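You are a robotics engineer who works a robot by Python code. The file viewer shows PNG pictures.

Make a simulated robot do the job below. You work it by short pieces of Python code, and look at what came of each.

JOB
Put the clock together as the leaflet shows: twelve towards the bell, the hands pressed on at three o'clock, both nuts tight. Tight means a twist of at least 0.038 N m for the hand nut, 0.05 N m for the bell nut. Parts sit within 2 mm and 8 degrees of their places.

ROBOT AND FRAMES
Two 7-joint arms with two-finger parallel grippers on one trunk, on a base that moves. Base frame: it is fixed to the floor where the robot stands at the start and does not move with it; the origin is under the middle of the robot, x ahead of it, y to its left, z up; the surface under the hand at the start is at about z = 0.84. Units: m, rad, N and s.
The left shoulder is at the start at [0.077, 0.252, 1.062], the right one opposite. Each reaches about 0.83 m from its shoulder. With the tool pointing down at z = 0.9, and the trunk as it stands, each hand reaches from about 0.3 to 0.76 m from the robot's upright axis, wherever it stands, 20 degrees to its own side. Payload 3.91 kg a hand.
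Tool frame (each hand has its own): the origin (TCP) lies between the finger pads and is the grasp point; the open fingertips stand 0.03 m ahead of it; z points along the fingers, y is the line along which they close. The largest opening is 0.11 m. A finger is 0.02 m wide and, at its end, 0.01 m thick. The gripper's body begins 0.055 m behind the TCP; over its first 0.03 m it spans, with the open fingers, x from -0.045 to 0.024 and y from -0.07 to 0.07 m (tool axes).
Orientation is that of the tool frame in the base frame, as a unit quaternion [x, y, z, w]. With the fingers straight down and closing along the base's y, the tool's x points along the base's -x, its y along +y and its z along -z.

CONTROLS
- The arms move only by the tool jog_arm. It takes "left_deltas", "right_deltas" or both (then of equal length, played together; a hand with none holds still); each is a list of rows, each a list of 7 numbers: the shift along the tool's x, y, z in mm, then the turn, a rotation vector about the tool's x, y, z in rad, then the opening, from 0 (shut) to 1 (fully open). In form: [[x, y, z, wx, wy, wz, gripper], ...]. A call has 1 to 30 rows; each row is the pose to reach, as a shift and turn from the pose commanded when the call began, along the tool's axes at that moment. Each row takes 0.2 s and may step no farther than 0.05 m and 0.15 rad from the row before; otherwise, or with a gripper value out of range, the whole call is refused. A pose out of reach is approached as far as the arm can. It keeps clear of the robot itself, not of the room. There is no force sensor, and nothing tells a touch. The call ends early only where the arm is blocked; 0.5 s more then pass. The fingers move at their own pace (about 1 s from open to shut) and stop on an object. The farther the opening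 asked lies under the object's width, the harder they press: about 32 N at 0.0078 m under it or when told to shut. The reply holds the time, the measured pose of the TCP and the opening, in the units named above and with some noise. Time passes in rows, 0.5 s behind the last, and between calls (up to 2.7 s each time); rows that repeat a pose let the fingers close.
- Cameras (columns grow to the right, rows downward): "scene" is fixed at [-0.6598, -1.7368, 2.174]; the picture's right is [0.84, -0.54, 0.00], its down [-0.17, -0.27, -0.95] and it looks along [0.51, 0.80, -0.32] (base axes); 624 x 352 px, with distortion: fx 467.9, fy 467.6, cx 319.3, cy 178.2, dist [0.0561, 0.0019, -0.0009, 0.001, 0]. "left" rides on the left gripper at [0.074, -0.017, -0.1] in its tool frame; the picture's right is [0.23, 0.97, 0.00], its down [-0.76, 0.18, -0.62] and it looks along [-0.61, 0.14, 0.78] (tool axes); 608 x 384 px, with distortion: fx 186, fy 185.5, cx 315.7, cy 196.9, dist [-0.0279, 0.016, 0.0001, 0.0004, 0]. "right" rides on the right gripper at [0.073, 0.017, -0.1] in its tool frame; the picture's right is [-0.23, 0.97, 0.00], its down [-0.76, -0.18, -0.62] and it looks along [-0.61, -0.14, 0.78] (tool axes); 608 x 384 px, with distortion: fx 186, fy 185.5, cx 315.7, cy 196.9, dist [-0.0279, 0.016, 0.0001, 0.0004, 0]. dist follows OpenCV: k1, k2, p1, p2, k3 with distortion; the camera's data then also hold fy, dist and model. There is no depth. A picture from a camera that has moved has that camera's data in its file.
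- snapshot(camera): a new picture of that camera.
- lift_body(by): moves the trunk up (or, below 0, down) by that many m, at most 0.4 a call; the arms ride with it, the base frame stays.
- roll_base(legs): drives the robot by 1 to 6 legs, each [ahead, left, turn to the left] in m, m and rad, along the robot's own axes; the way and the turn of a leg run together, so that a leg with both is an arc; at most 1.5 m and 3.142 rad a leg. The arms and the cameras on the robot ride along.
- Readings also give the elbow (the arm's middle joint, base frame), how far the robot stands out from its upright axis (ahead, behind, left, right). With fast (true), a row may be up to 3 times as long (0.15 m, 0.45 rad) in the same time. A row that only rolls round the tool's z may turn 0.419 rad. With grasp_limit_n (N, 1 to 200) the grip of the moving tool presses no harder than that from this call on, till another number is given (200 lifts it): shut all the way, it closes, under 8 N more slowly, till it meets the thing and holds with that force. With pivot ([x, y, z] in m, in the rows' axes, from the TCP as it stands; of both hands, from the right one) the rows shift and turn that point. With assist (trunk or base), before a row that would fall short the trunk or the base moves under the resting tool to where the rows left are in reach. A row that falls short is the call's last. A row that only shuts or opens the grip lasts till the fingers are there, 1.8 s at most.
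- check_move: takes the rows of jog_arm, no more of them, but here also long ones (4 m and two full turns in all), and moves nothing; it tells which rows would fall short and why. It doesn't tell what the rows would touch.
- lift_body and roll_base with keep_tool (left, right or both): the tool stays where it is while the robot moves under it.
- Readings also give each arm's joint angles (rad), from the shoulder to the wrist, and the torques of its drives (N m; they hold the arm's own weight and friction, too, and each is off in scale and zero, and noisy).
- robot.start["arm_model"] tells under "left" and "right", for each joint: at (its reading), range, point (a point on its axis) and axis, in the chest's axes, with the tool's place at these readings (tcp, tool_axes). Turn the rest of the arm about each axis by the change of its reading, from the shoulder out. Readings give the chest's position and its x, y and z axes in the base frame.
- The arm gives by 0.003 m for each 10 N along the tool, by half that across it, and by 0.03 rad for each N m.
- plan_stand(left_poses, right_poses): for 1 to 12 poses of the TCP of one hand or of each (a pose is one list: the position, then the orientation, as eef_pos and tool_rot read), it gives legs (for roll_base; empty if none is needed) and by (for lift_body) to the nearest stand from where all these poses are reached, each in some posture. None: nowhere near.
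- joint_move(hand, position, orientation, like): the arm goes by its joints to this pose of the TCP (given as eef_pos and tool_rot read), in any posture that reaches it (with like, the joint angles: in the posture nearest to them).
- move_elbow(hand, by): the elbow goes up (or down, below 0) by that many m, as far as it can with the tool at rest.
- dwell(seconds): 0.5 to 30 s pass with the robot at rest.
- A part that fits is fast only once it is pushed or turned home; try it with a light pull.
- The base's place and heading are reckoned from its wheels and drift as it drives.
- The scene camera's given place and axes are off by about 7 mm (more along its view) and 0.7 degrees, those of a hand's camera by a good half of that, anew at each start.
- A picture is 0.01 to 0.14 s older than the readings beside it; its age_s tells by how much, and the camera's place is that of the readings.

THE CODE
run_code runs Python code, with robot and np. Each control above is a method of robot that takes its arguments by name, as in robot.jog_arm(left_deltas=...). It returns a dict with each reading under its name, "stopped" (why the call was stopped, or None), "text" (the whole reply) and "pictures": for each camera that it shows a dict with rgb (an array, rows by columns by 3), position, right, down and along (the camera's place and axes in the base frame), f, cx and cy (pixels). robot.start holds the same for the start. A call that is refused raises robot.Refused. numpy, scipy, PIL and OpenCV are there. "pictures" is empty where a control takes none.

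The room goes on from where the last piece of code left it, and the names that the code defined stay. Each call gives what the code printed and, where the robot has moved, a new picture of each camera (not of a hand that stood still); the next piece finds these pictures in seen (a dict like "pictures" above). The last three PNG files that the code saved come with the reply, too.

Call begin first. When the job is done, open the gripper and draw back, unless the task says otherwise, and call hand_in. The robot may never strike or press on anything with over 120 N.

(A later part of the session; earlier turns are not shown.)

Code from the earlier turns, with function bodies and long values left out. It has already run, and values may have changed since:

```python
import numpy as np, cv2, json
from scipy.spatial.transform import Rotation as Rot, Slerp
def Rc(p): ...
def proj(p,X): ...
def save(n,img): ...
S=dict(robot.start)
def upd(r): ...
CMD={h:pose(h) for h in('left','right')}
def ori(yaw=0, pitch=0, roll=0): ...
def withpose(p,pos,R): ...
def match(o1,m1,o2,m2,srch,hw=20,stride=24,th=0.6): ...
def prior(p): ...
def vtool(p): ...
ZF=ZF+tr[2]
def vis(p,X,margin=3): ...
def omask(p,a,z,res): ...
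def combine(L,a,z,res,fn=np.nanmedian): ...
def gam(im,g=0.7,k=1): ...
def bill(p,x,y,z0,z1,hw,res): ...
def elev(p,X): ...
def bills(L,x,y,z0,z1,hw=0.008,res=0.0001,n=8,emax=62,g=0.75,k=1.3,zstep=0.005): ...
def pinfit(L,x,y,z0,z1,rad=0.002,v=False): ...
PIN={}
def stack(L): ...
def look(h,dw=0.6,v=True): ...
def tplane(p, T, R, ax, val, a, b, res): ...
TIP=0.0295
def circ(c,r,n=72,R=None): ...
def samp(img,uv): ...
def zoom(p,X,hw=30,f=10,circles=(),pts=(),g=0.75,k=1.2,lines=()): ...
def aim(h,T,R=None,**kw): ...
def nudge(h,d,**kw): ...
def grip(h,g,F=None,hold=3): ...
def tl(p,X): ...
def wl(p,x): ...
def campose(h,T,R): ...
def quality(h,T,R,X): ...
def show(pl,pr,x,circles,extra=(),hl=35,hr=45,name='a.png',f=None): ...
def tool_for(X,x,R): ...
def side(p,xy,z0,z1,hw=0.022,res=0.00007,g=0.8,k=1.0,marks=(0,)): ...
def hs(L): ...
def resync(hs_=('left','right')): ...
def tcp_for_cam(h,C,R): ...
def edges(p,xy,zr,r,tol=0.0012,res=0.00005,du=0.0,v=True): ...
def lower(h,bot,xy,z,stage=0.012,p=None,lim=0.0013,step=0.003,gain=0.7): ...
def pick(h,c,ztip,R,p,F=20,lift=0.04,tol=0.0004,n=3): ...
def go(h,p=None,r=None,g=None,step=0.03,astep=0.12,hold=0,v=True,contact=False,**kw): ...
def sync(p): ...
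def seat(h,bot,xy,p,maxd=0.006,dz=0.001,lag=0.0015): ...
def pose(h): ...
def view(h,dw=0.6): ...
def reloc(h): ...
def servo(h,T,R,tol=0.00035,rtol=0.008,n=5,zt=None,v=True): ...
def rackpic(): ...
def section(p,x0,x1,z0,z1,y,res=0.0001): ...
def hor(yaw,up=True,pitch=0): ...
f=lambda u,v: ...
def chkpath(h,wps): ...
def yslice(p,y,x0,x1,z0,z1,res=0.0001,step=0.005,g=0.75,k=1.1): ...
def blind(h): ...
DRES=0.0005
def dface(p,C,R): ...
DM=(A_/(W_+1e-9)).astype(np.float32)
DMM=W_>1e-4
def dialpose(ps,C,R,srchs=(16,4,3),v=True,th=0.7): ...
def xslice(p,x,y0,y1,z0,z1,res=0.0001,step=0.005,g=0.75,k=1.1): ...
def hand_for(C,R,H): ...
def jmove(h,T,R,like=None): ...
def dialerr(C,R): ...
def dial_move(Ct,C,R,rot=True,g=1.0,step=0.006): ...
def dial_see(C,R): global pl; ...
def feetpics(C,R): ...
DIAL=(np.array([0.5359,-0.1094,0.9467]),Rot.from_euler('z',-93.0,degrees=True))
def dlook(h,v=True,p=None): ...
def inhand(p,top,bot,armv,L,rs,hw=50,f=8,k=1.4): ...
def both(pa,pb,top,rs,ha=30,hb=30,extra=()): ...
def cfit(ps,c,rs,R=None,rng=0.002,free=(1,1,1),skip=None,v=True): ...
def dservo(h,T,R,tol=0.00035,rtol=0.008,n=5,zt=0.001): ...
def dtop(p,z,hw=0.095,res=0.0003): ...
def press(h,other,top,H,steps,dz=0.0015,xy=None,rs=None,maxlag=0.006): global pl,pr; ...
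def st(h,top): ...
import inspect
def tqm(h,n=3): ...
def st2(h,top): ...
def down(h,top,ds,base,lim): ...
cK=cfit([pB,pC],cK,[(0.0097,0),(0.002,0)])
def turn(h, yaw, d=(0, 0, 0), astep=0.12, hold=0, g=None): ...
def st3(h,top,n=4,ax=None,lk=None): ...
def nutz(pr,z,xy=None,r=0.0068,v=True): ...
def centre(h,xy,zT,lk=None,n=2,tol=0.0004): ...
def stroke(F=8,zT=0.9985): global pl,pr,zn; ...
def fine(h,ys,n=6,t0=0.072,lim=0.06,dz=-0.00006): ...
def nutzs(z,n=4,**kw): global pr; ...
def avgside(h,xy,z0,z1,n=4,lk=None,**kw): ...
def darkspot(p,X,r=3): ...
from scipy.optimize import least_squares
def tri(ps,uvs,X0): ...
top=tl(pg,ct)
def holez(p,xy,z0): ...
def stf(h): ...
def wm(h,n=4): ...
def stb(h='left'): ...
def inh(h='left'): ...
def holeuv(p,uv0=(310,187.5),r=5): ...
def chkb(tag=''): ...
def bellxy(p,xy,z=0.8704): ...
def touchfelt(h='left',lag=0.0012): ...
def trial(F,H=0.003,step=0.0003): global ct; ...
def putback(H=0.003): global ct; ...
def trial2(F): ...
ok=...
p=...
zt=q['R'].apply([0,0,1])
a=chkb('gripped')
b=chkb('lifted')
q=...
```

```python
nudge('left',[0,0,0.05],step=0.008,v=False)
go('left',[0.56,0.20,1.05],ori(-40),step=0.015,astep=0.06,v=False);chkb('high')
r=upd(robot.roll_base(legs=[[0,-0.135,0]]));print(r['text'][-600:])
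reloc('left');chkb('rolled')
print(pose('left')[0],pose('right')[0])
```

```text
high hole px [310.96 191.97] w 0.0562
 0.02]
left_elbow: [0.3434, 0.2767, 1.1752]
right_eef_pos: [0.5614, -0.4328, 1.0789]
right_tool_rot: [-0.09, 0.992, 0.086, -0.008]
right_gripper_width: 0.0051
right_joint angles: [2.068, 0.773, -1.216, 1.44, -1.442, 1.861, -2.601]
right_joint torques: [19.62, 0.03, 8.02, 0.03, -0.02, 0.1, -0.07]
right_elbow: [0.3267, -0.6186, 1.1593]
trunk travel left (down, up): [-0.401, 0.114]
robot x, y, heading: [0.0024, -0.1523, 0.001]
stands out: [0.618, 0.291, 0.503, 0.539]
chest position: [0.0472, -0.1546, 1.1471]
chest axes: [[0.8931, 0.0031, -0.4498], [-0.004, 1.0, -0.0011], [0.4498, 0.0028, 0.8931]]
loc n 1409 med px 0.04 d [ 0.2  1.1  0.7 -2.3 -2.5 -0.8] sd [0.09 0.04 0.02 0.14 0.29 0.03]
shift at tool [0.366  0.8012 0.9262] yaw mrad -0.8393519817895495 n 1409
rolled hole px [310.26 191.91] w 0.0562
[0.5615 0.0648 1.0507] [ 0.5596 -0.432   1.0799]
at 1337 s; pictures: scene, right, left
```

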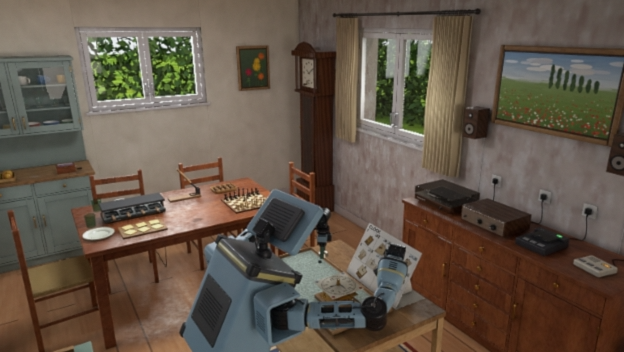

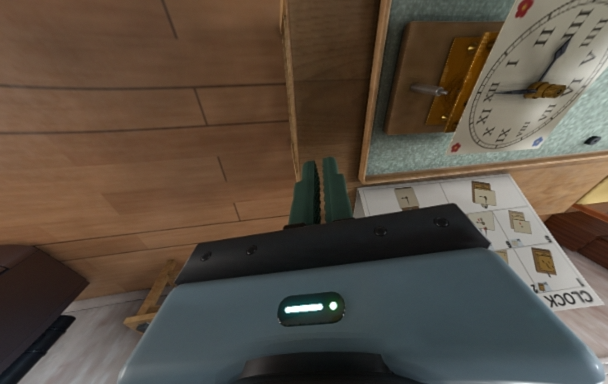

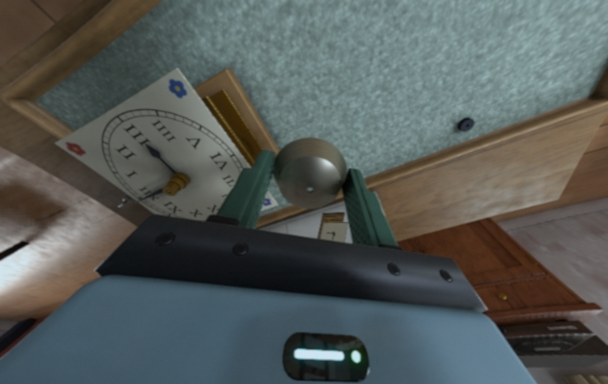

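```python
PB=np.array(PIN['b'][:2]);PV=[]
go('right',[0.535,-0.30,1.04],ori(10,0,10),g=0.4,v=False)
go('right',[0.535,-0.24,1.0],ori(0),v=False);PV.append(dlook('right'))
go('right',[0.529,-0.24,1.0],ori(-60),v=False)
go('right',[0.529,-0.245,1.0],ori(-93),v=False);PV.append(dlook('right'))
go('right',[0.529,-0.24,1.0],ori(-150),v=False);PV.append(dlook('right'))
go('right',[0.535,-0.26,1.01],ori(-70),v=False)
go('right',[0.56,-0.30,1.01],ori(10,0,10),v=False)
go('right',[0.585,-0.34,0.965],ori(20,0,30),g=0.05,v=False);PV.append(dlook('right'))
save('a.png',hs([side(p_,PB,0.915,0.955,hw=0.011,res=0.00007,k=1.2) for p_ in PV]))
```

```text
right by dial T [ 536.82 -241.39  998.89] vs cmd [ 1.82 -1.39 -1.11] mrad [ 3.9 -1.7  1.8] w 0.044
right by dial T [ 529.81 -246.04 1000.89] vs cmd [ 0.81 -1.04  0.89] mrad [  3.9 -14.4   9.2] w 0.044
right by dial T [ 530.67 -240.58 1000.2 ] vs cmd [ 1.67 -0.58  0.2 ] mrad [ 0.9 -0.9  3.6] w 0.044
right by dial T [ 586.91 -340.64  964.73] vs cmd [ 1.91 -0.64 -0.27] mrad [ 5.3 -4.4  6.2] w 0.0063
at 1354 s; pictures: scene, right, a.png
```

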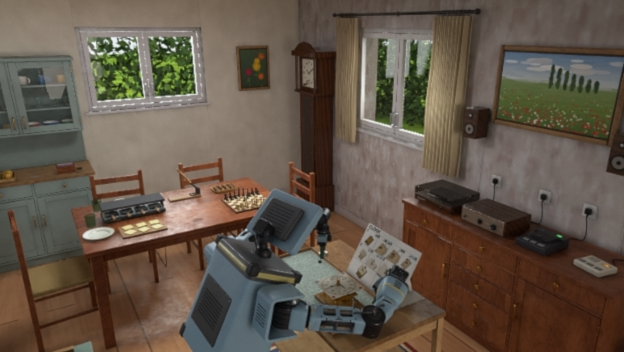

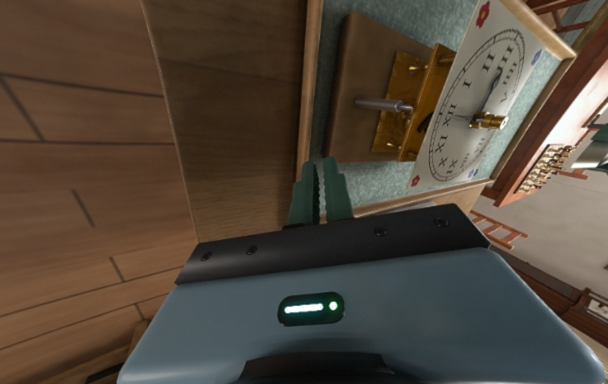

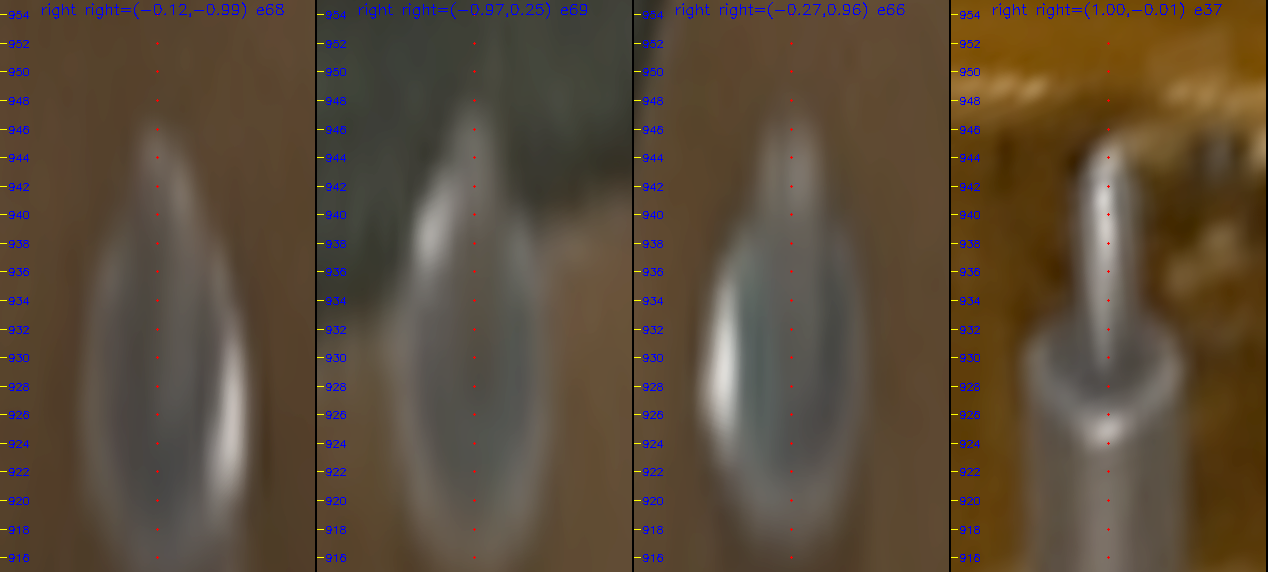

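```python
PB=np.array([0.5291,-0.2361])
go('right',[0.591,-0.40,0.958],ori(16,0,38),v=False)
RBL=ori(-93)
top=np.array([-0.0003,0.0,0.0042]);
wps=[([0.54,-0.08,1.05],ori(-80)),([PB[0],PB[1],1.045],RBL),([PB[0],PB[1],0.99],RBL),([PB[0],PB[1],0.935],RBL)]
print(chkpath('left',wps))
go('left',*wps[0],step=0.015,astep=0.08,v=False);go('left',*wps[1],step=0.015,astep=0.08,v=False)
pl=dlook('left')
nudge('left',np.array([*PB,0.985])-pl['T'],step=0.008,v=False)
pl=dlook('left');pr=dlook('right')
X=wl(pl,top)
save('a.png',hs([zoom(p_,X-[0,0,0.012],50,6,[(X-[0,0,0.0235],0.0285),(X,0.0022,(255,0,0))],k=1.2) for p_ in(pl,pr)]))
save('b.png',side(pr,PB,0.925,0.99,hw=0.036,res=0.00008,k=1.1))
```

```text
6 rows: every row is in reach
left by dial T [ 530.39 -235.33 1045.36] vs cmd [1.29 0.77 0.36] mrad [-19.   -2.2   6.2] w 0.0562
left by dial T [ 529.58 -238.72  984.6 ] vs cmd [ 1.77 -1.85 -0.04] mrad [13.2  6.6  6. ] w 0.0562
right by dial T [ 592.96 -399.61  958.51] vs cmd [1.96 0.39 0.51] mrad [3.9 0.7 0.3] w 0.0063
at 1364 s; pictures: scene, right, left, a.png, b.png
```

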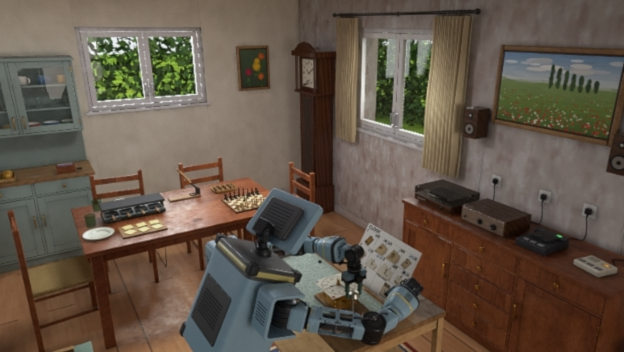

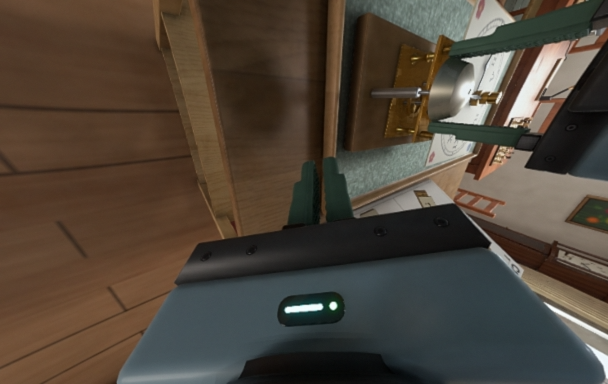

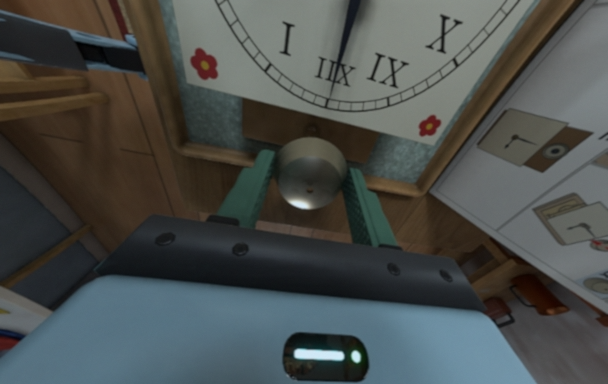

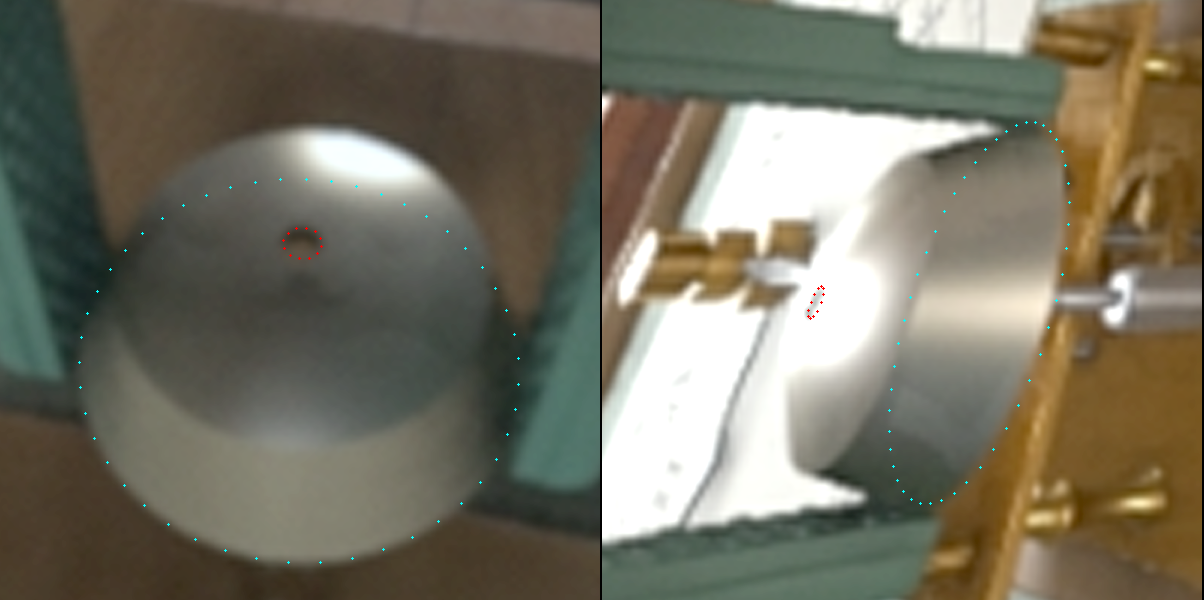

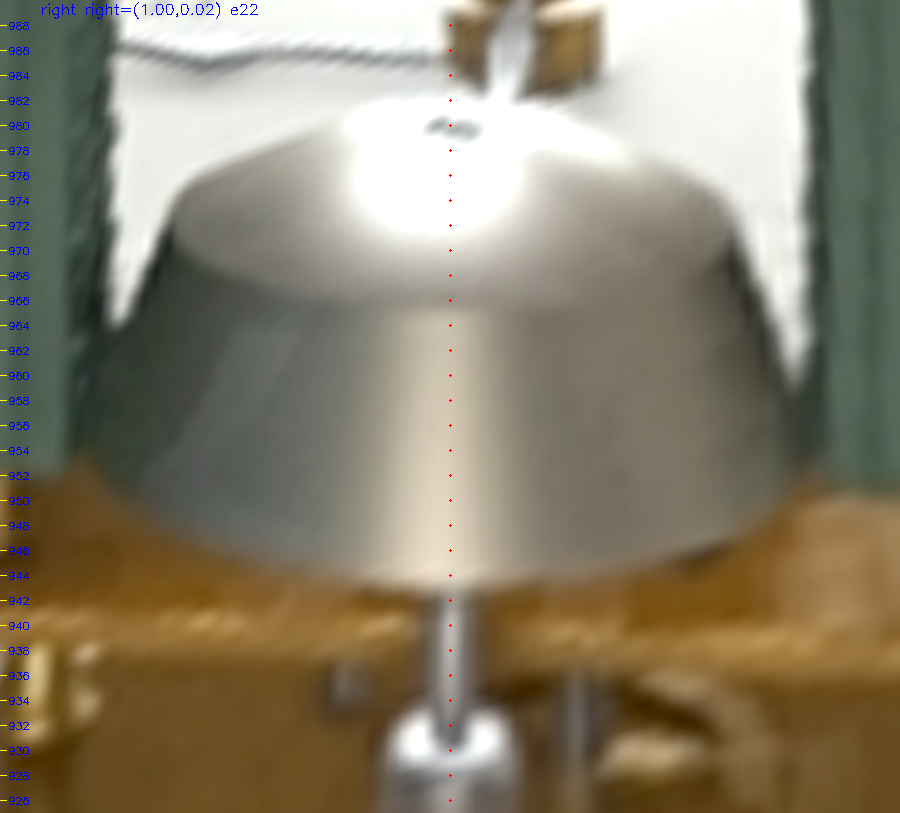

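```python
for k in range(3):
    p=dlook('left');T,R=pose('left');print('   read',np.round((T-CMD['left'][0])*1000,2),np.round((R*CMD['left'][1].inv()).as_rotvec()*1000,1),'hole',np.round((wl(p,top)-[*PB,0])*1000,2))
p=look('left');print(np.round((wl(p,top)-[*PB,0])*1000,2))
```

```text
left by dial T [ 529.5  -238.67  985.04] vs cmd [ 1.69 -1.8   0.4 ] mrad [9.3 5.  5.8] w 0.0562
   read [-0.02 -0.68  0.26] [1.5 1.4 0.7] hole [  0.36  -2.83 980.83]
left by dial T [ 529.43 -238.56  985.26] vs cmd [ 1.62 -1.69  0.63] mrad [6.4 3.8 5.7] w 0.0562
   read [-0.02 -0.68  0.26] [1.5 1.4 0.7] hole [  0.3   -2.74 981.06]
left by dial T [ 529.46 -238.67  985.04] vs cmd [ 1.64 -1.8   0.4 ] mrad [9.7 4.  5.7] w 0.0562
   read [ 0.08 -0.68  0.26] [1.5 1.4 0.7] hole [  0.33  -2.83 980.84]
left seen T [ 528.89 -238.63  985.89] vs cmd [ 1.08 -1.76  1.26] mrad [ 7.2 -0.6  2.2] n 51 sd [0.61 1.18 0.47] w 0.0562
[ -0.22  -2.8  981.69]
at 1366 s; pictures: scene
```

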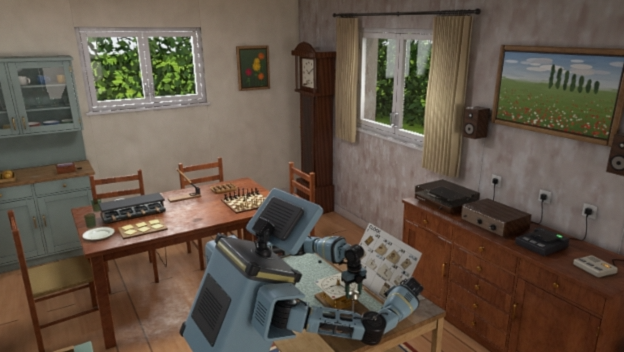

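```python
src=inspect.getsource(dialpose).replace('def dialpose(ps,C,R,','def dialpose2(ps,C,R,xe,sr,').replace('x[3:]/0.1]','(x[3:]-xe)/sr]').replace("loss='soft_l1'","loss='soft_l1'");exec(src)
TILT={'left':np.array([0.006,0.002,0.005]),'right':np.array([0.004,0,0.002])}
def dlook2(h,v=True,p=None):
    p=p or prior(view(h));xe=(vtool(p)[1]*CMD[h][1].inv()).as_rotvec()-TILT[h];C,R=dialpose2(p,*DIAL,xe,0.0015,v=False)
    dR=DIAL[1]*R.inv();q=withpose(p,DIAL[0]+dR.apply(p['position']-C),dR*Rot.from_matrix(Rc(p).T));T,R=vtool(q);q['T']=T;q['R']=R;q['n']=-1
    if v: print(h,'by dial T',np.round(T*1000,2),'vs cmd',np.round((T-CMD[h][0])*1000,2),'mrad',np.round((R*CMD[h][1].inv()).as_rotvec()*1000,1),'w',q['w'])
    return q
def stp(h='left',n=2):
    p=dlook2(h,v=False);t=tqm(h,n);e=(p['T']-CMD[h][0])*1000;p['lag']=e[2]
    print('top',np.round((wl(p,top)-[*PB,0])*1000,2),'vs cmd',np.round(e,2),'mrad',np.round((p['R']*CMD[h][1].inv()).as_rotvec()*1000,1),'tq',np.round(t,1),'w',p['w']);return p
pl=stp()
for z in (0.975,0.962,0.954):
    e=np.array([*PB,z])-wl(pl,top);nudge('left',e*[0.85,0.85,1],step=0.002,v=False);pl=stp()
pr=dlook('right');X=wl(pl,top)
save('a.png',hs([zoom(pl,X,25,12,[(X,0.0022,(255,0,0))],k=1.4),zoom(pr,X,25,12,[(X,0.0022,(255,0,0))],k=0.9,g=1)]))
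save('b.png',side(pr,PB,0.895,0.965,hw=0.036,res=0.00009,k=1.0,g=0.9))
```

```text
top [  0.33  -2.68 981.15] vs cmd [ 1.64 -1.62  0.72] mrad [4.6 3.8 5.8] tq [17.7  0.2  5.6  0.8 -0.1  0.   0.1] w 0.0562
top [ -1.21   1.47 974.03] vs cmd [ 0.38  0.25 -0.26] mrad [3.6 4.2 5.8] tq [17.7  0.   5.8  0.9 -0.1 -0.   0.1] w 0.0562
top [  0.28  -0.5  961.51] vs cmd [ 0.85 -0.49 -0.75] mrad [7.2 5.3 5.9] tq [17.8  0.1  5.6  1.1 -0.1 -0.   0.1] w 0.0562
top [ -0.84   0.36 955.03] vs cmd [-0.08  0.01  0.27] mrad [-8.9 -5.3 -0.4] tq [17.7 -0.4  5.5  1.2 -0.1 -0.   0.1] w 0.0562
right by dial T [ 592.52 -399.09  958.37] vs cmd [1.52 0.91 0.37] mrad [ 3.9  0.8 -1.1] w 0.0063
at 1377 s; pictures: scene, left, a.png, b.png
```

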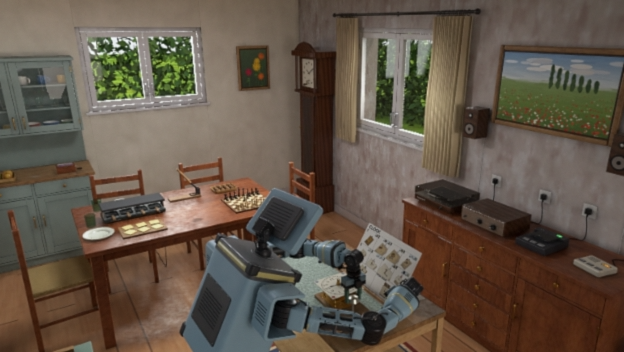

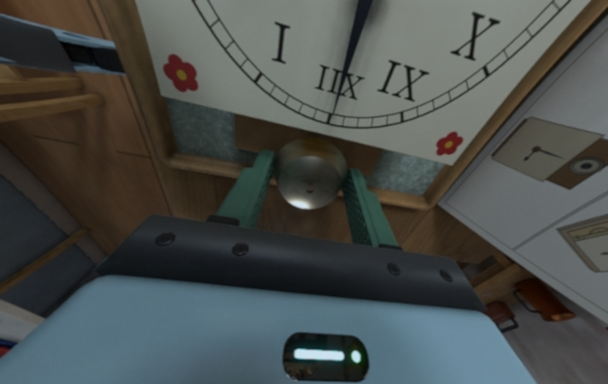

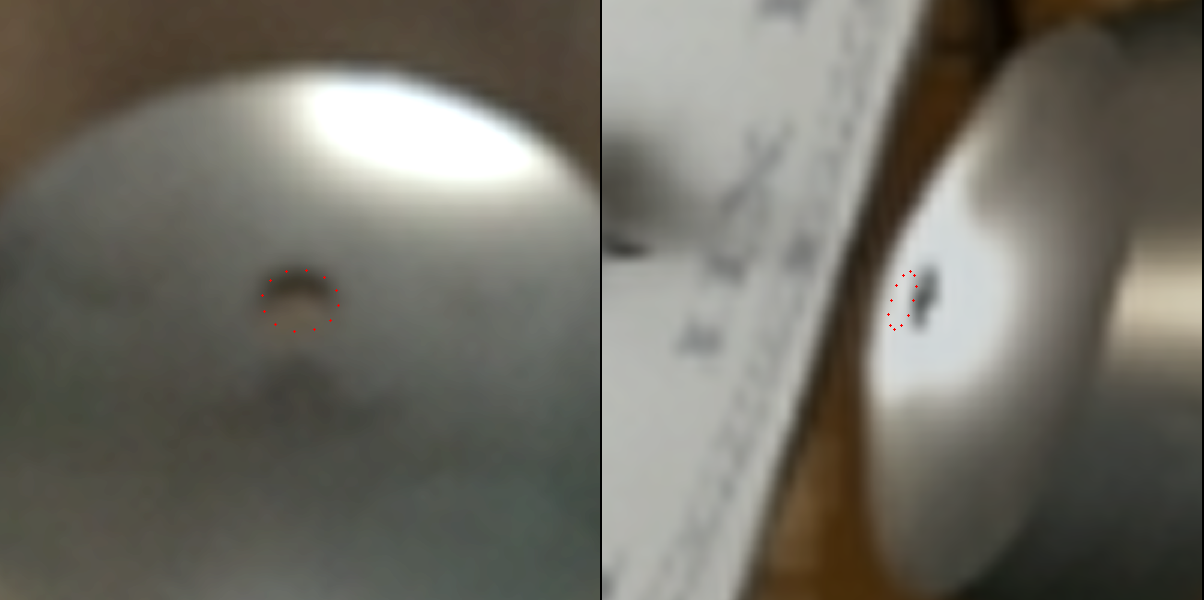

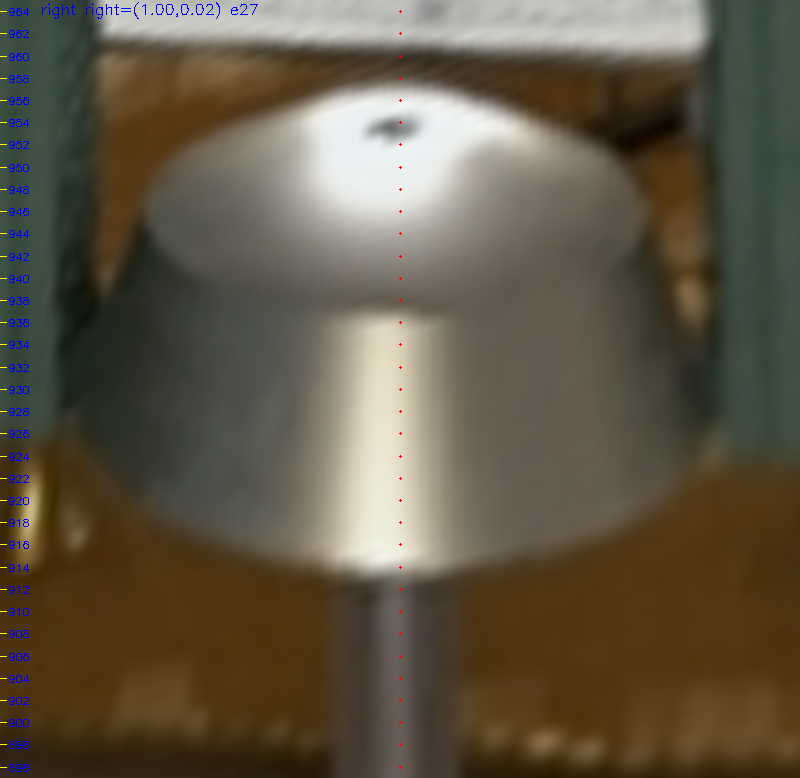

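```python
def dialpose2(p,C,R,xe,sr,srchs=(16,4,3),th=0.7,v=False):
    C0,R0_=C,R;x=np.zeros(6);x[3:]=xe
    for srch in srchs:
        o,m,w,_=dface(p,C,R);pad=lambda a:np.pad(a,40)
        mt=match(pad(DM),pad(DMM&(cv2.GaussianBlur(DM**2,(0,0),10)>2e-4)),pad(o),pad(m),srch,hw=13,stride=9,th=th)
        if len(mt)<8: print('dial: few',len(mt));return C,R
        loc=lambda r,c:np.c_[(r-40)*DRES-0.095,(c-40)*DRES-0.095,0*r]
        X=loc(mt[:,0],mt[:,1]);uv=proj(p,C+R.apply(loc(mt[:,2],mt[:,3])))
        def f(x):
            e=(proj(p,C0+x[:3]+(Rot.from_rotvec(x[3:])*R0_).apply(X))-uv).ravel()/0.25
            return np.r_[np.sign(e)*np.sqrt(np.log1p(e*e) if srch<10 else 2*(np.sqrt(1+e*e)-1)),x[:3]/0.02,(x[3:]-xe)/sr]
        so=least_squares(f,x,x_scale=0.001);x=so.x
        C,R=C0+x[:3],Rot.from_rotvec(x[3:])*R0_
    if v: print('n',len(X),'res',np.median(abs(so.fun))*0.25)
    return C,R
def dlook2(h,v=True,p=None):
    p=p or prior(view(h));xe=(vtool(p)[1]*CMD[h][1].inv()).as_rotvec()-TILT[h];C,R=dialpose2(p,*DIAL,xe,np.array([0.0004,0.0004,0.001]),v=v)
    dR=DIAL[1]*R.inv();q=withpose(p,DIAL[0]+dR.apply(p['position']-C),dR*Rot.from_matrix(Rc(p).T));T,R=vtool(q);q['T']=T;q['R']=R;q['n']=-1
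    if v: print(h,'by dial T',np.round(T*1000,2),'vs cmd',np.round((T-CMD[h][0])*1000,2),'mrad',np.round((R*CMD[h][1].inv()).as_rotvec()*1000,1),'w',q['w'])
    return q
TILT['left']=np.array([0.006,0.004,0.0055])
for k in range(3): pl=dlook2('left');print(np.round((wl(pl,top)-[*PB,0])*1000,2))
def holer(pr,X):
    uv=darkspot(pr,X,3);so=least_squares(lambda q:proj(pr,[PB[0]+q[0]/1000,PB[1],q[1]/1000])[0]-uv,[0,X[2]*1000]);print('right sees hole at x %.2f, apparent z %.2f'%tuple(so.x));return uv
for k in range(2): pr=dlook('right');holer(pr,wl(pl,top))
```

```text
n 225 res 0.24333278364755678
left by dial T [ 528.87 -235.85  958.36] vs cmd [ 0.54 -0.43 -0.59] mrad [6.  4.1 5.8] w 0.0562
[ -0.26  -0.02 954.16]
n 224 res 0.2433642833116626
left by dial T [ 528.87 -235.85  958.38] vs cmd [ 0.54 -0.43 -0.58] mrad [6.  4.1 5.7] w 0.0562
[ -0.26  -0.02 954.18]
n 225 res 0.24535119466982735
left by dial T [ 528.87 -235.83  958.37] vs cmd [ 0.54 -0.41 -0.58] mrad [6.  4.1 5.7] w 0.0562
[ -0.26  -0.   954.17]
right by dial T [ 592.56 -399.2   958.41] vs cmd [1.56 0.8  0.41] mrad [ 3.9  1.  -1. ] w 0.0063
right sees hole at x -0.67, apparent z 953.39
right by dial T [ 592.47 -399.01  958.31] vs cmd [1.47 0.99 0.31] mrad [ 4.   0.9 -1.3] w 0.0063
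right sees hole at x -0.48, apparent z 953.40
at 1380 s; pictures: scene
```

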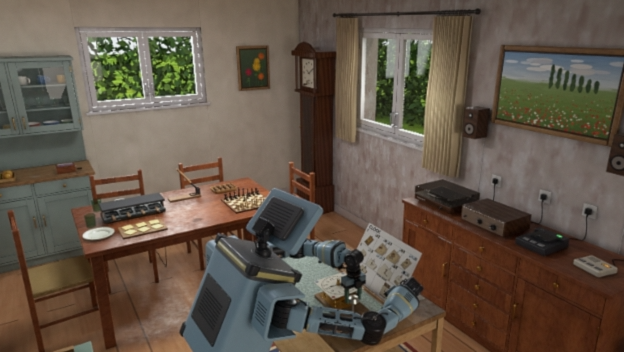

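```python
def down2(ds,base,lim,h='left'):
    for d in ds:
        nudge(h,[0,0,-d/1000],step=0.0007,v=False,contact=True);p=stp(h)
        if p['lag']>base+lim: print('resists');break
    return p
nudge('left',[0.0003,0,-0.004],step=0.001,v=False);pl=stp()
pl=down2([1.2,1.2,1.2,1.2,1.5,1.5],-0.4,1.2)
pr=dlook('right');holer(pr,wl(pl,top));X=wl(pl,top)
save('a.png',hs([zoom(pl,X,25,12,[(X,0.0022,(255,0,0))],k=1.4),side(pr,PB,0.915,0.957,hw=0.02,res=0.00007,k=1.0,g=0.9)]))
```

```text
top [ -0.15   0.04 949.91] vs cmd [ 0.36 -0.37 -0.84] mrad [6.  4.1 5.7] tq [17.9 -0.4  5.8  1.2 -0.1 -0.   0.1] w 0.0562
top [ -0.09   0.03 949.59] vs cmd [ 0.41 -0.38  0.04] mrad [6.  4.  5.7] tq [17.7 -0.4  5.5  1.3 -0.1  0.   0.1] w 0.0562
top [  0.77  -0.53 948.27] vs cmd [ 1.27 -0.94 -0.09] mrad [6.  4.1 5.6] tq [17.9 -0.3  5.6  1.3 -0.1 -0.   0.1] w 0.0562
top [  0.72  -0.59 946.78] vs cmd [ 1.23 -1.   -0.37] mrad [6.  4.  5.9] tq [17.5 -0.3  5.6  1.  -0.1  0.1  0.1] w 0.0562
top [  0.2   -0.   945.75] vs cmd [ 0.71 -0.41 -0.21] mrad [6.  4.  5.8] tq [17.1 -0.8  5.5  1.1 -0.2  0.5  0.1] w 0.0562
top [ -0.12   0.43 944.91] vs cmd [0.39 0.02 0.46] mrad [6.  4.  5.6] tq [16.9 -1.   5.6  1.3  0.   0.5  0.1] w 0.0562
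top [  0.1    0.67 942.57] vs cmd [ 0.6   0.26 -0.38] mrad [6.  4.2 4.9] tq [17.8 -0.9  5.8  1.  -0.3  0.8  0.1] w 0.0562
right by dial T [ 592.14 -398.67  958.34] vs cmd [1.14 1.33 0.34] mrad [ 4.9 -0.5 -1.5] w 0.0063
right sees hole at x 0.10, apparent z 942.26
at 1397 s; pictures: scene, left, a.png
```

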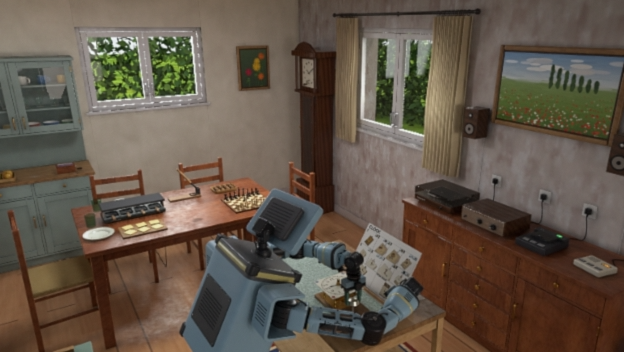

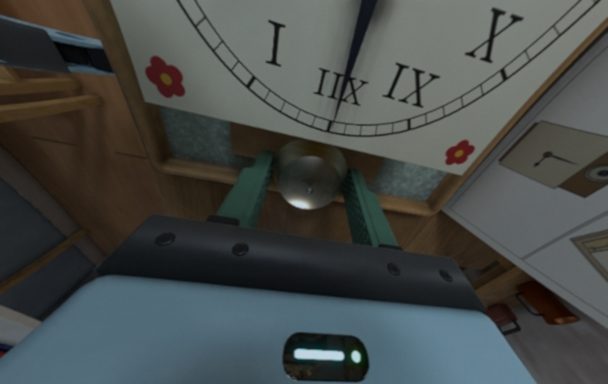

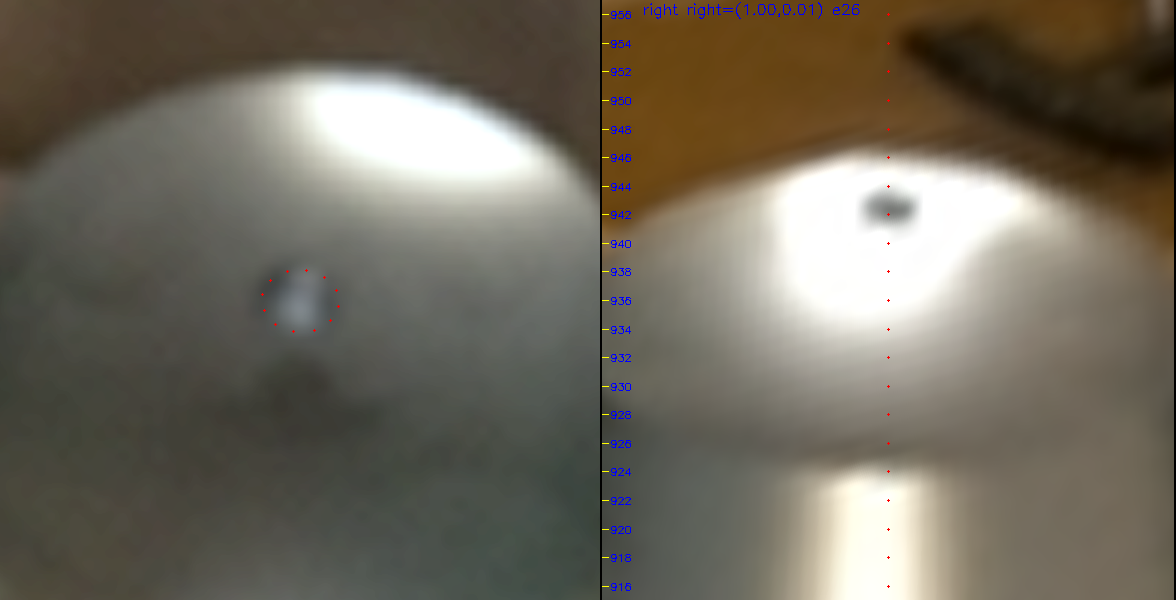

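```python
nudge('left',[0,0.0008,-0.002],step=0.0007,v=False,contact=True);pl=stp()
pl=down2([2,2,2,1.2,1.2,1,1,1,1],-0.3,1.8)
pr=dlook('right');X=wl(pl,top)
save('a.png',hs([zoom(pl,X,25,12,[(X,0.0022,(255,0,0))],k=1.4),side(pr,PB,0.89,0.952,hw=0.036,res=0.0001,k=1.0,g=0.9)]))
```

```text
top [  0.13   0.72 941.07] vs cmd [ 0.64 -0.49  0.12] mrad [6.  4.  5.5] tq [17.7 -0.2  5.7  1.1 -0.1  0.   0.1] w 0.0562
top [ -0.49   0.95 939.08] vs cmd [ 0.01 -0.26  0.13] mrad [6.  3.9 5.4] tq [17.9 -0.2  5.7  1.  -0.1 -0.   0.1] w 0.0562
top [ -0.43   0.98 936.44] vs cmd [ 0.07 -0.23 -0.52] mrad [6.  4.  5.5] tq [17.8 -0.2  5.6  1.  -0.2 -0.   0.1] w 0.0562
top [ -0.17   0.58 934.32] vs cmd [ 0.33 -0.63 -0.63] mrad [6.  3.8 5.6] tq [17.8 -0.6  5.5  1.2 -0.1  0.1  0.1] w 0.0562
top [ -0.16   0.6  934.21] vs cmd [ 0.35 -0.61  0.46] mrad [6.1 3.7 6. ] tq [16.3 -0.6  4.8  1.1 -0.1  0.   0.1] w 0.0562
top [ -0.16   0.61 934.2 ] vs cmd [ 0.34 -0.6   1.65] mrad [6.1 3.5 5.9] tq [15.3 -0.6  4.4  1.2 -0.1  0.   0.1] w 0.0562
resists
right by dial T [ 591.1  -398.67  959.45] vs cmd [0.1  1.33 1.45] mrad [ 0.3 -3.5 -5.5] w 0.0063
at 1412 s; pictures: scene, left, a.png
```

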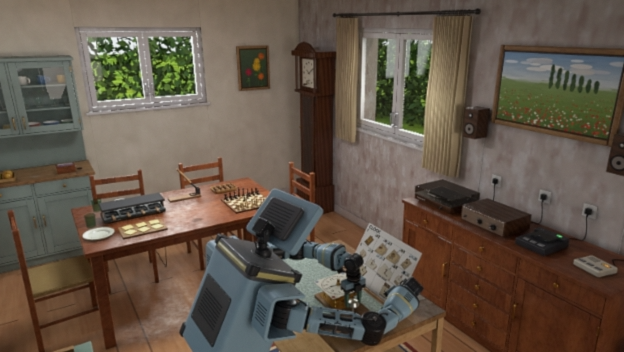

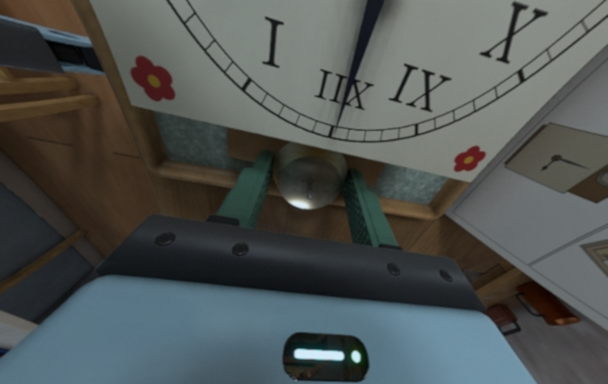

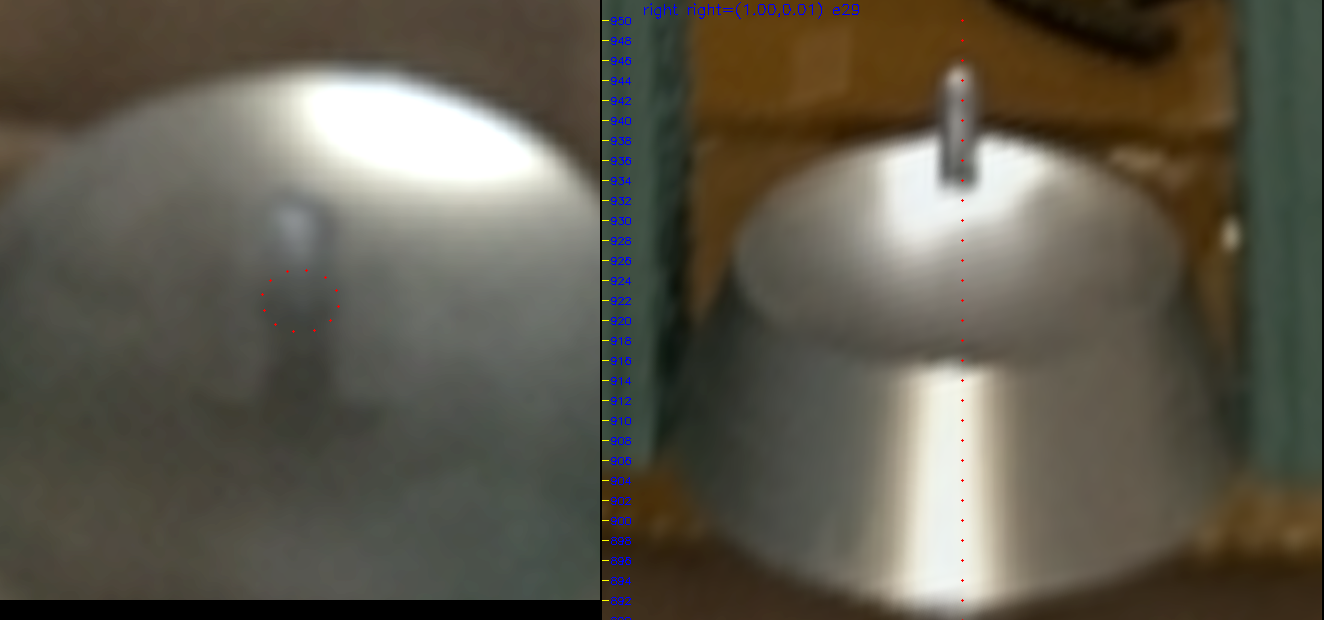

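```python
pl=down2([1.2],-0.3,9)
nudge('left',[0,0,pl['lag']/1000+0.0001],step=0.001,v=False,contact=True);pl=stp()
grip('left',0.66,hold=2)
nudge('left',[0,0,0.03],step=0.004,v=False);nudge('left',[0,0,0.04],step=0.008,v=False)
pl=dlook2('left');pr=dlook('right')
save('a.png',hs([zoom(pl,[*PB,0.925],50,6,[([*PB,0.9105],0.0285)],k=1.4),side(pr,PB,0.885,0.952,hw=0.036,res=0.0001,k=1.0,g=0.9)]))
```

```text
top [ -0.15   0.62 934.16] vs cmd [ 0.36 -0.59  2.81] mrad [6.1 3.3 6.2] tq [14.7 -0.6  3.9  0.9 -0.   0.1  0.1] w 0.0562
top [ -0.19   0.61 934.24] vs cmd [ 0.31 -0.6  -0.02] mrad [6.1 3.8 5.6] tq [17.4 -0.3  5.3  1.1 -0.2 -0.   0.1] w 0.0562
left width 0.0722
n 261 res 0.21045968042354007
left by dial T [ 530.01 -235.25 1007.46] vs cmd [ 1.38 -0.64 -1.01] mrad [6.  4.1 5.7] w 0.0722
right by dial T [ 592.74 -398.88  958.22] vs cmd [1.74 1.12 0.22] mrad [ 4.3  1.8 -0. ] w 0.0063
at 1422 s; pictures: scene, left, a.png
```

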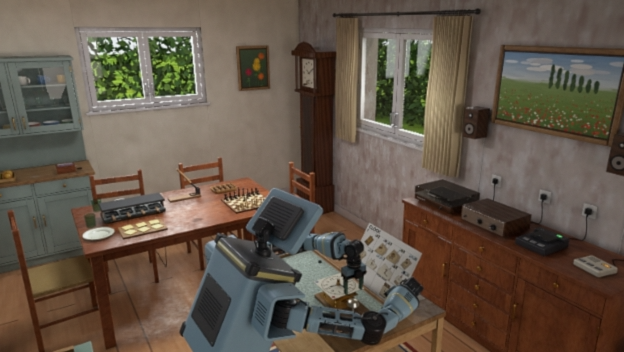

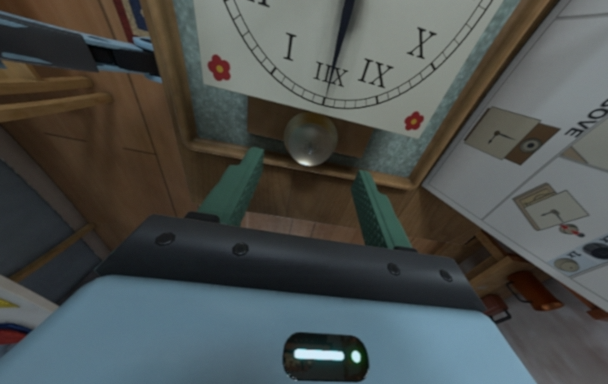

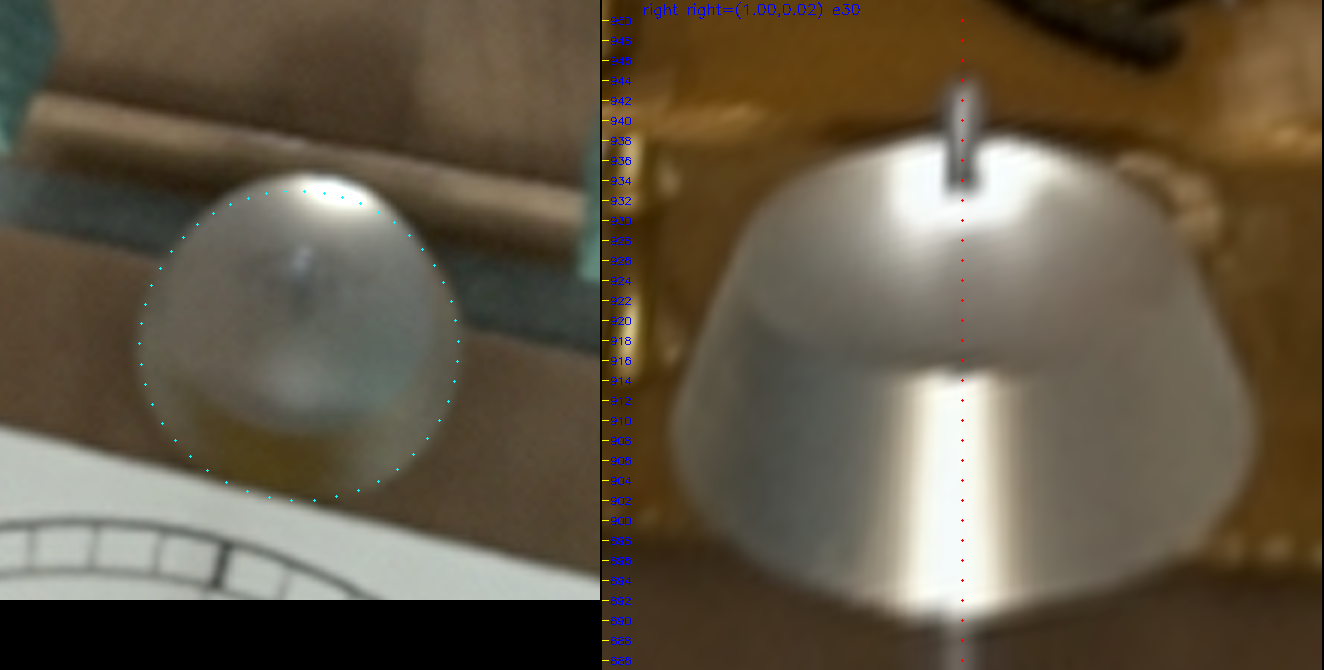

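```python
go('left',[0.53,-0.23,1.06],RBL,g=0.35,v=False)
go('right',[0.56,-0.44,1.07],ori(10,0,10),v=False)
go('left',[0.56,0.05,1.06],ori(-50),v=False)
go('left',[0.58,0.18,1.0],ori(0),v=False)
t=chkpath('left',[([0.66,0.277,0.92],ori(0)),([0.6833,0.2773,0.877],ori(0))]);print(t)
```

```text
3 rows: left hand would fall short: row 3 (row 3: the arm is stretched; short by 0.016 m and 0.0 rad; the last pose is in reach with the trunk moved by -0.05 m; with assist the robot looks for a place from which the rows are in reach)
at 1429 s; pictures: scene, right, left
```

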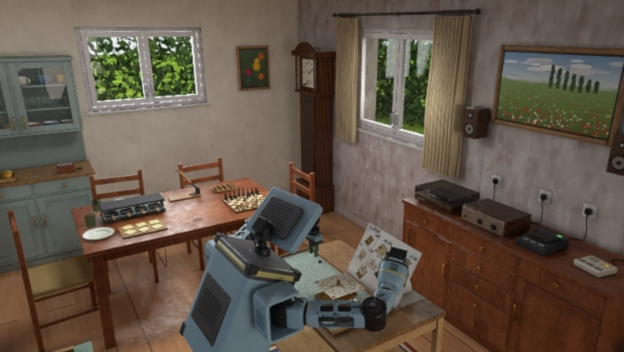

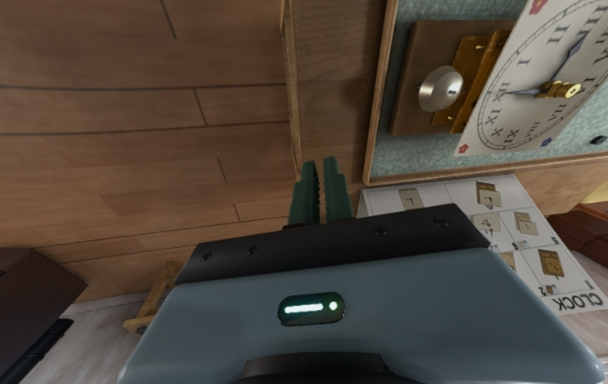

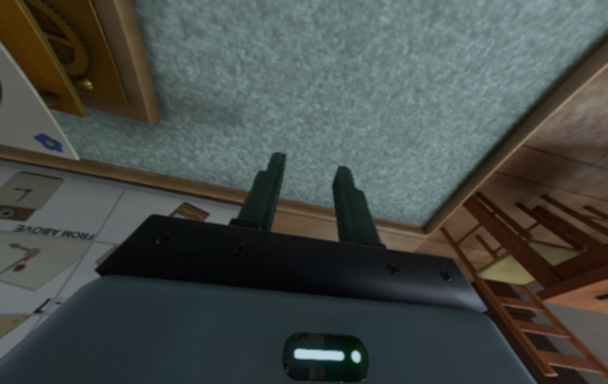

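```python
r=upd(robot.roll_base(legs=[[0,0.12,0]]));reloc('left')
go('left',[0.665,0.279,0.895],ori(0,25),g=0.35,v=False);pC=look('left')
go('left',[0.68,0.279,0.897],ori(0),v=False);pB=look('left')
cK=cfit([pB,pC],cK,[(0.0097,0),(0.002,0)],rng=0.003)
save('c.png',hs([zoom(p_,cK,22,13,[(cK,0.0097),(cK,0.002),([cK[0],cK[1],ZF],0.0097,(255,0,0))],k=1.5) for p_ in(pB,pC)]))
```

```text
loc n 974 med px 0.05 d [ 0.9 -1.2  1.5  0.2  2.2  2. ] sd [0.07 0.04 0.04 0.15 0.25 0.07]
shift at tool [ 0.6246 -1.0021  1.3436] yaw mrad 2.033797580110912 n 974
left seen T [664.7  279.85 895.91] vs cmd [-0.3   0.85  0.91] mrad [ 1.9 -2.3  0.8] n 419 sd [0.03 0.02 0.04] w 0.0391
left seen T [679.58 278.73 897.38] vs cmd [-0.42 -0.27  0.38] mrad [-0.7 -4.6 -0.1] n 448 sd [0.07 0.03 0.02] w 0.0391
fit shift [1.23 0.02 0.06] -> [684.56 277.35 856.44]
at 1436 s; pictures: scene, right, left, c.png
```

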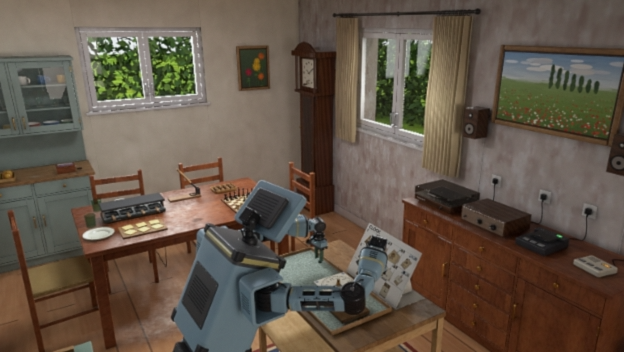

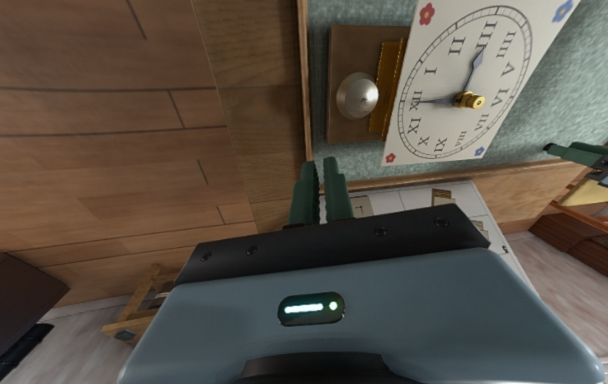

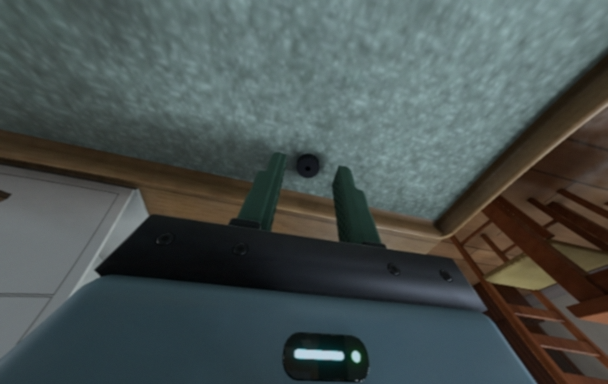

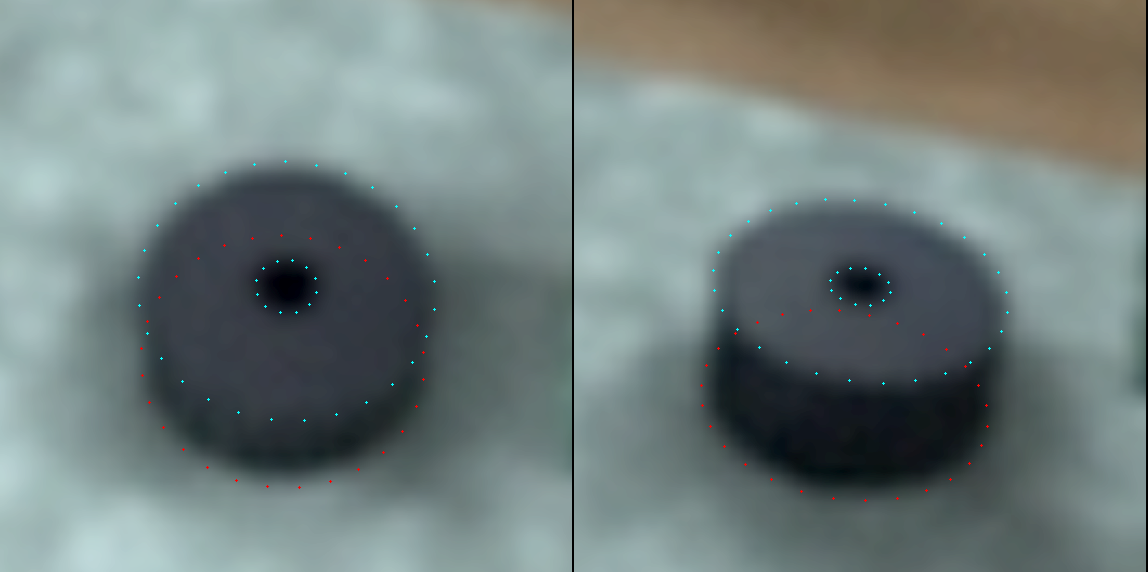

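```python
RN=ori(0)
go('left',None,Rot.from_rotvec([0,0.004,0])*RN,v=False);pB=look('left')
pg,ph,top,bot=pick('left',cK,0.8492,RN,pB,F=16,lift=0.03)
save('b.png',hs([zoom(p_,wl(p_,top),25,12,[(wl(p_,top),0.0097),(wl(p_,top),0.002)],k=1.6) for p_ in (pg,ph)]))
go('left',[0.62,0.25,0.98],ori(-10),v=False)
go('left',[0.56,0.20,1.05],ori(-40),v=False)
r=upd(robot.roll_base(legs=[[0,-0.125,0]]));reloc('left');print(S['robot x, y, heading'])
```

```text
left seen T [679.81 278.6  897.39] vs cmd [-0.19 -0.4   0.39] mrad [ 4.  -1.6  0. ] n 446 sd [0.07 0.03 0.02] w 0.0391
    left off [-0.67  0.28 -0.15] [4.2 2.3 0.2] n 371
    left off [ 0.57 -0.37 -0.23] [ 4.   2.2 -0.3] n 372
    left off [ 0.51 -0.14 -0.3 ] [4.2 2.3 0.1] n 372
left width 0.0188
left seen T [685.07 277.23 878.4 ] vs cmd [ 0.27 -0.58 -0.12] mrad [ 4.2 -1.6  0.1] n 383 sd [0.06 0.03 0.02] w 0.0188
top [ 0.4571  0.0344 21.9653] bot [ 0.4339 -0.0057 31.5553]
left seen T [685.33 277.35 908.51] vs cmd [ 0.53 -0.45 -0.01] mrad [ 4.  -1.3  0.2] n 484 sd [0.08 0.03 0.02] w 0.0188
loc n 1525 med px 0.04 d [ 0.4  1.7  0.8 -0.2 -0.8 -2.7] sd [0.08 0.04 0.02 0.13 0.26 0.03]
shift at tool [0.4023 1.4824 0.8189] yaw mrad -2.656699209182363 n 1525
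[0.0013, -0.1606, 0.002]
at 1450 s; pictures: scene, right, left, b.png
```

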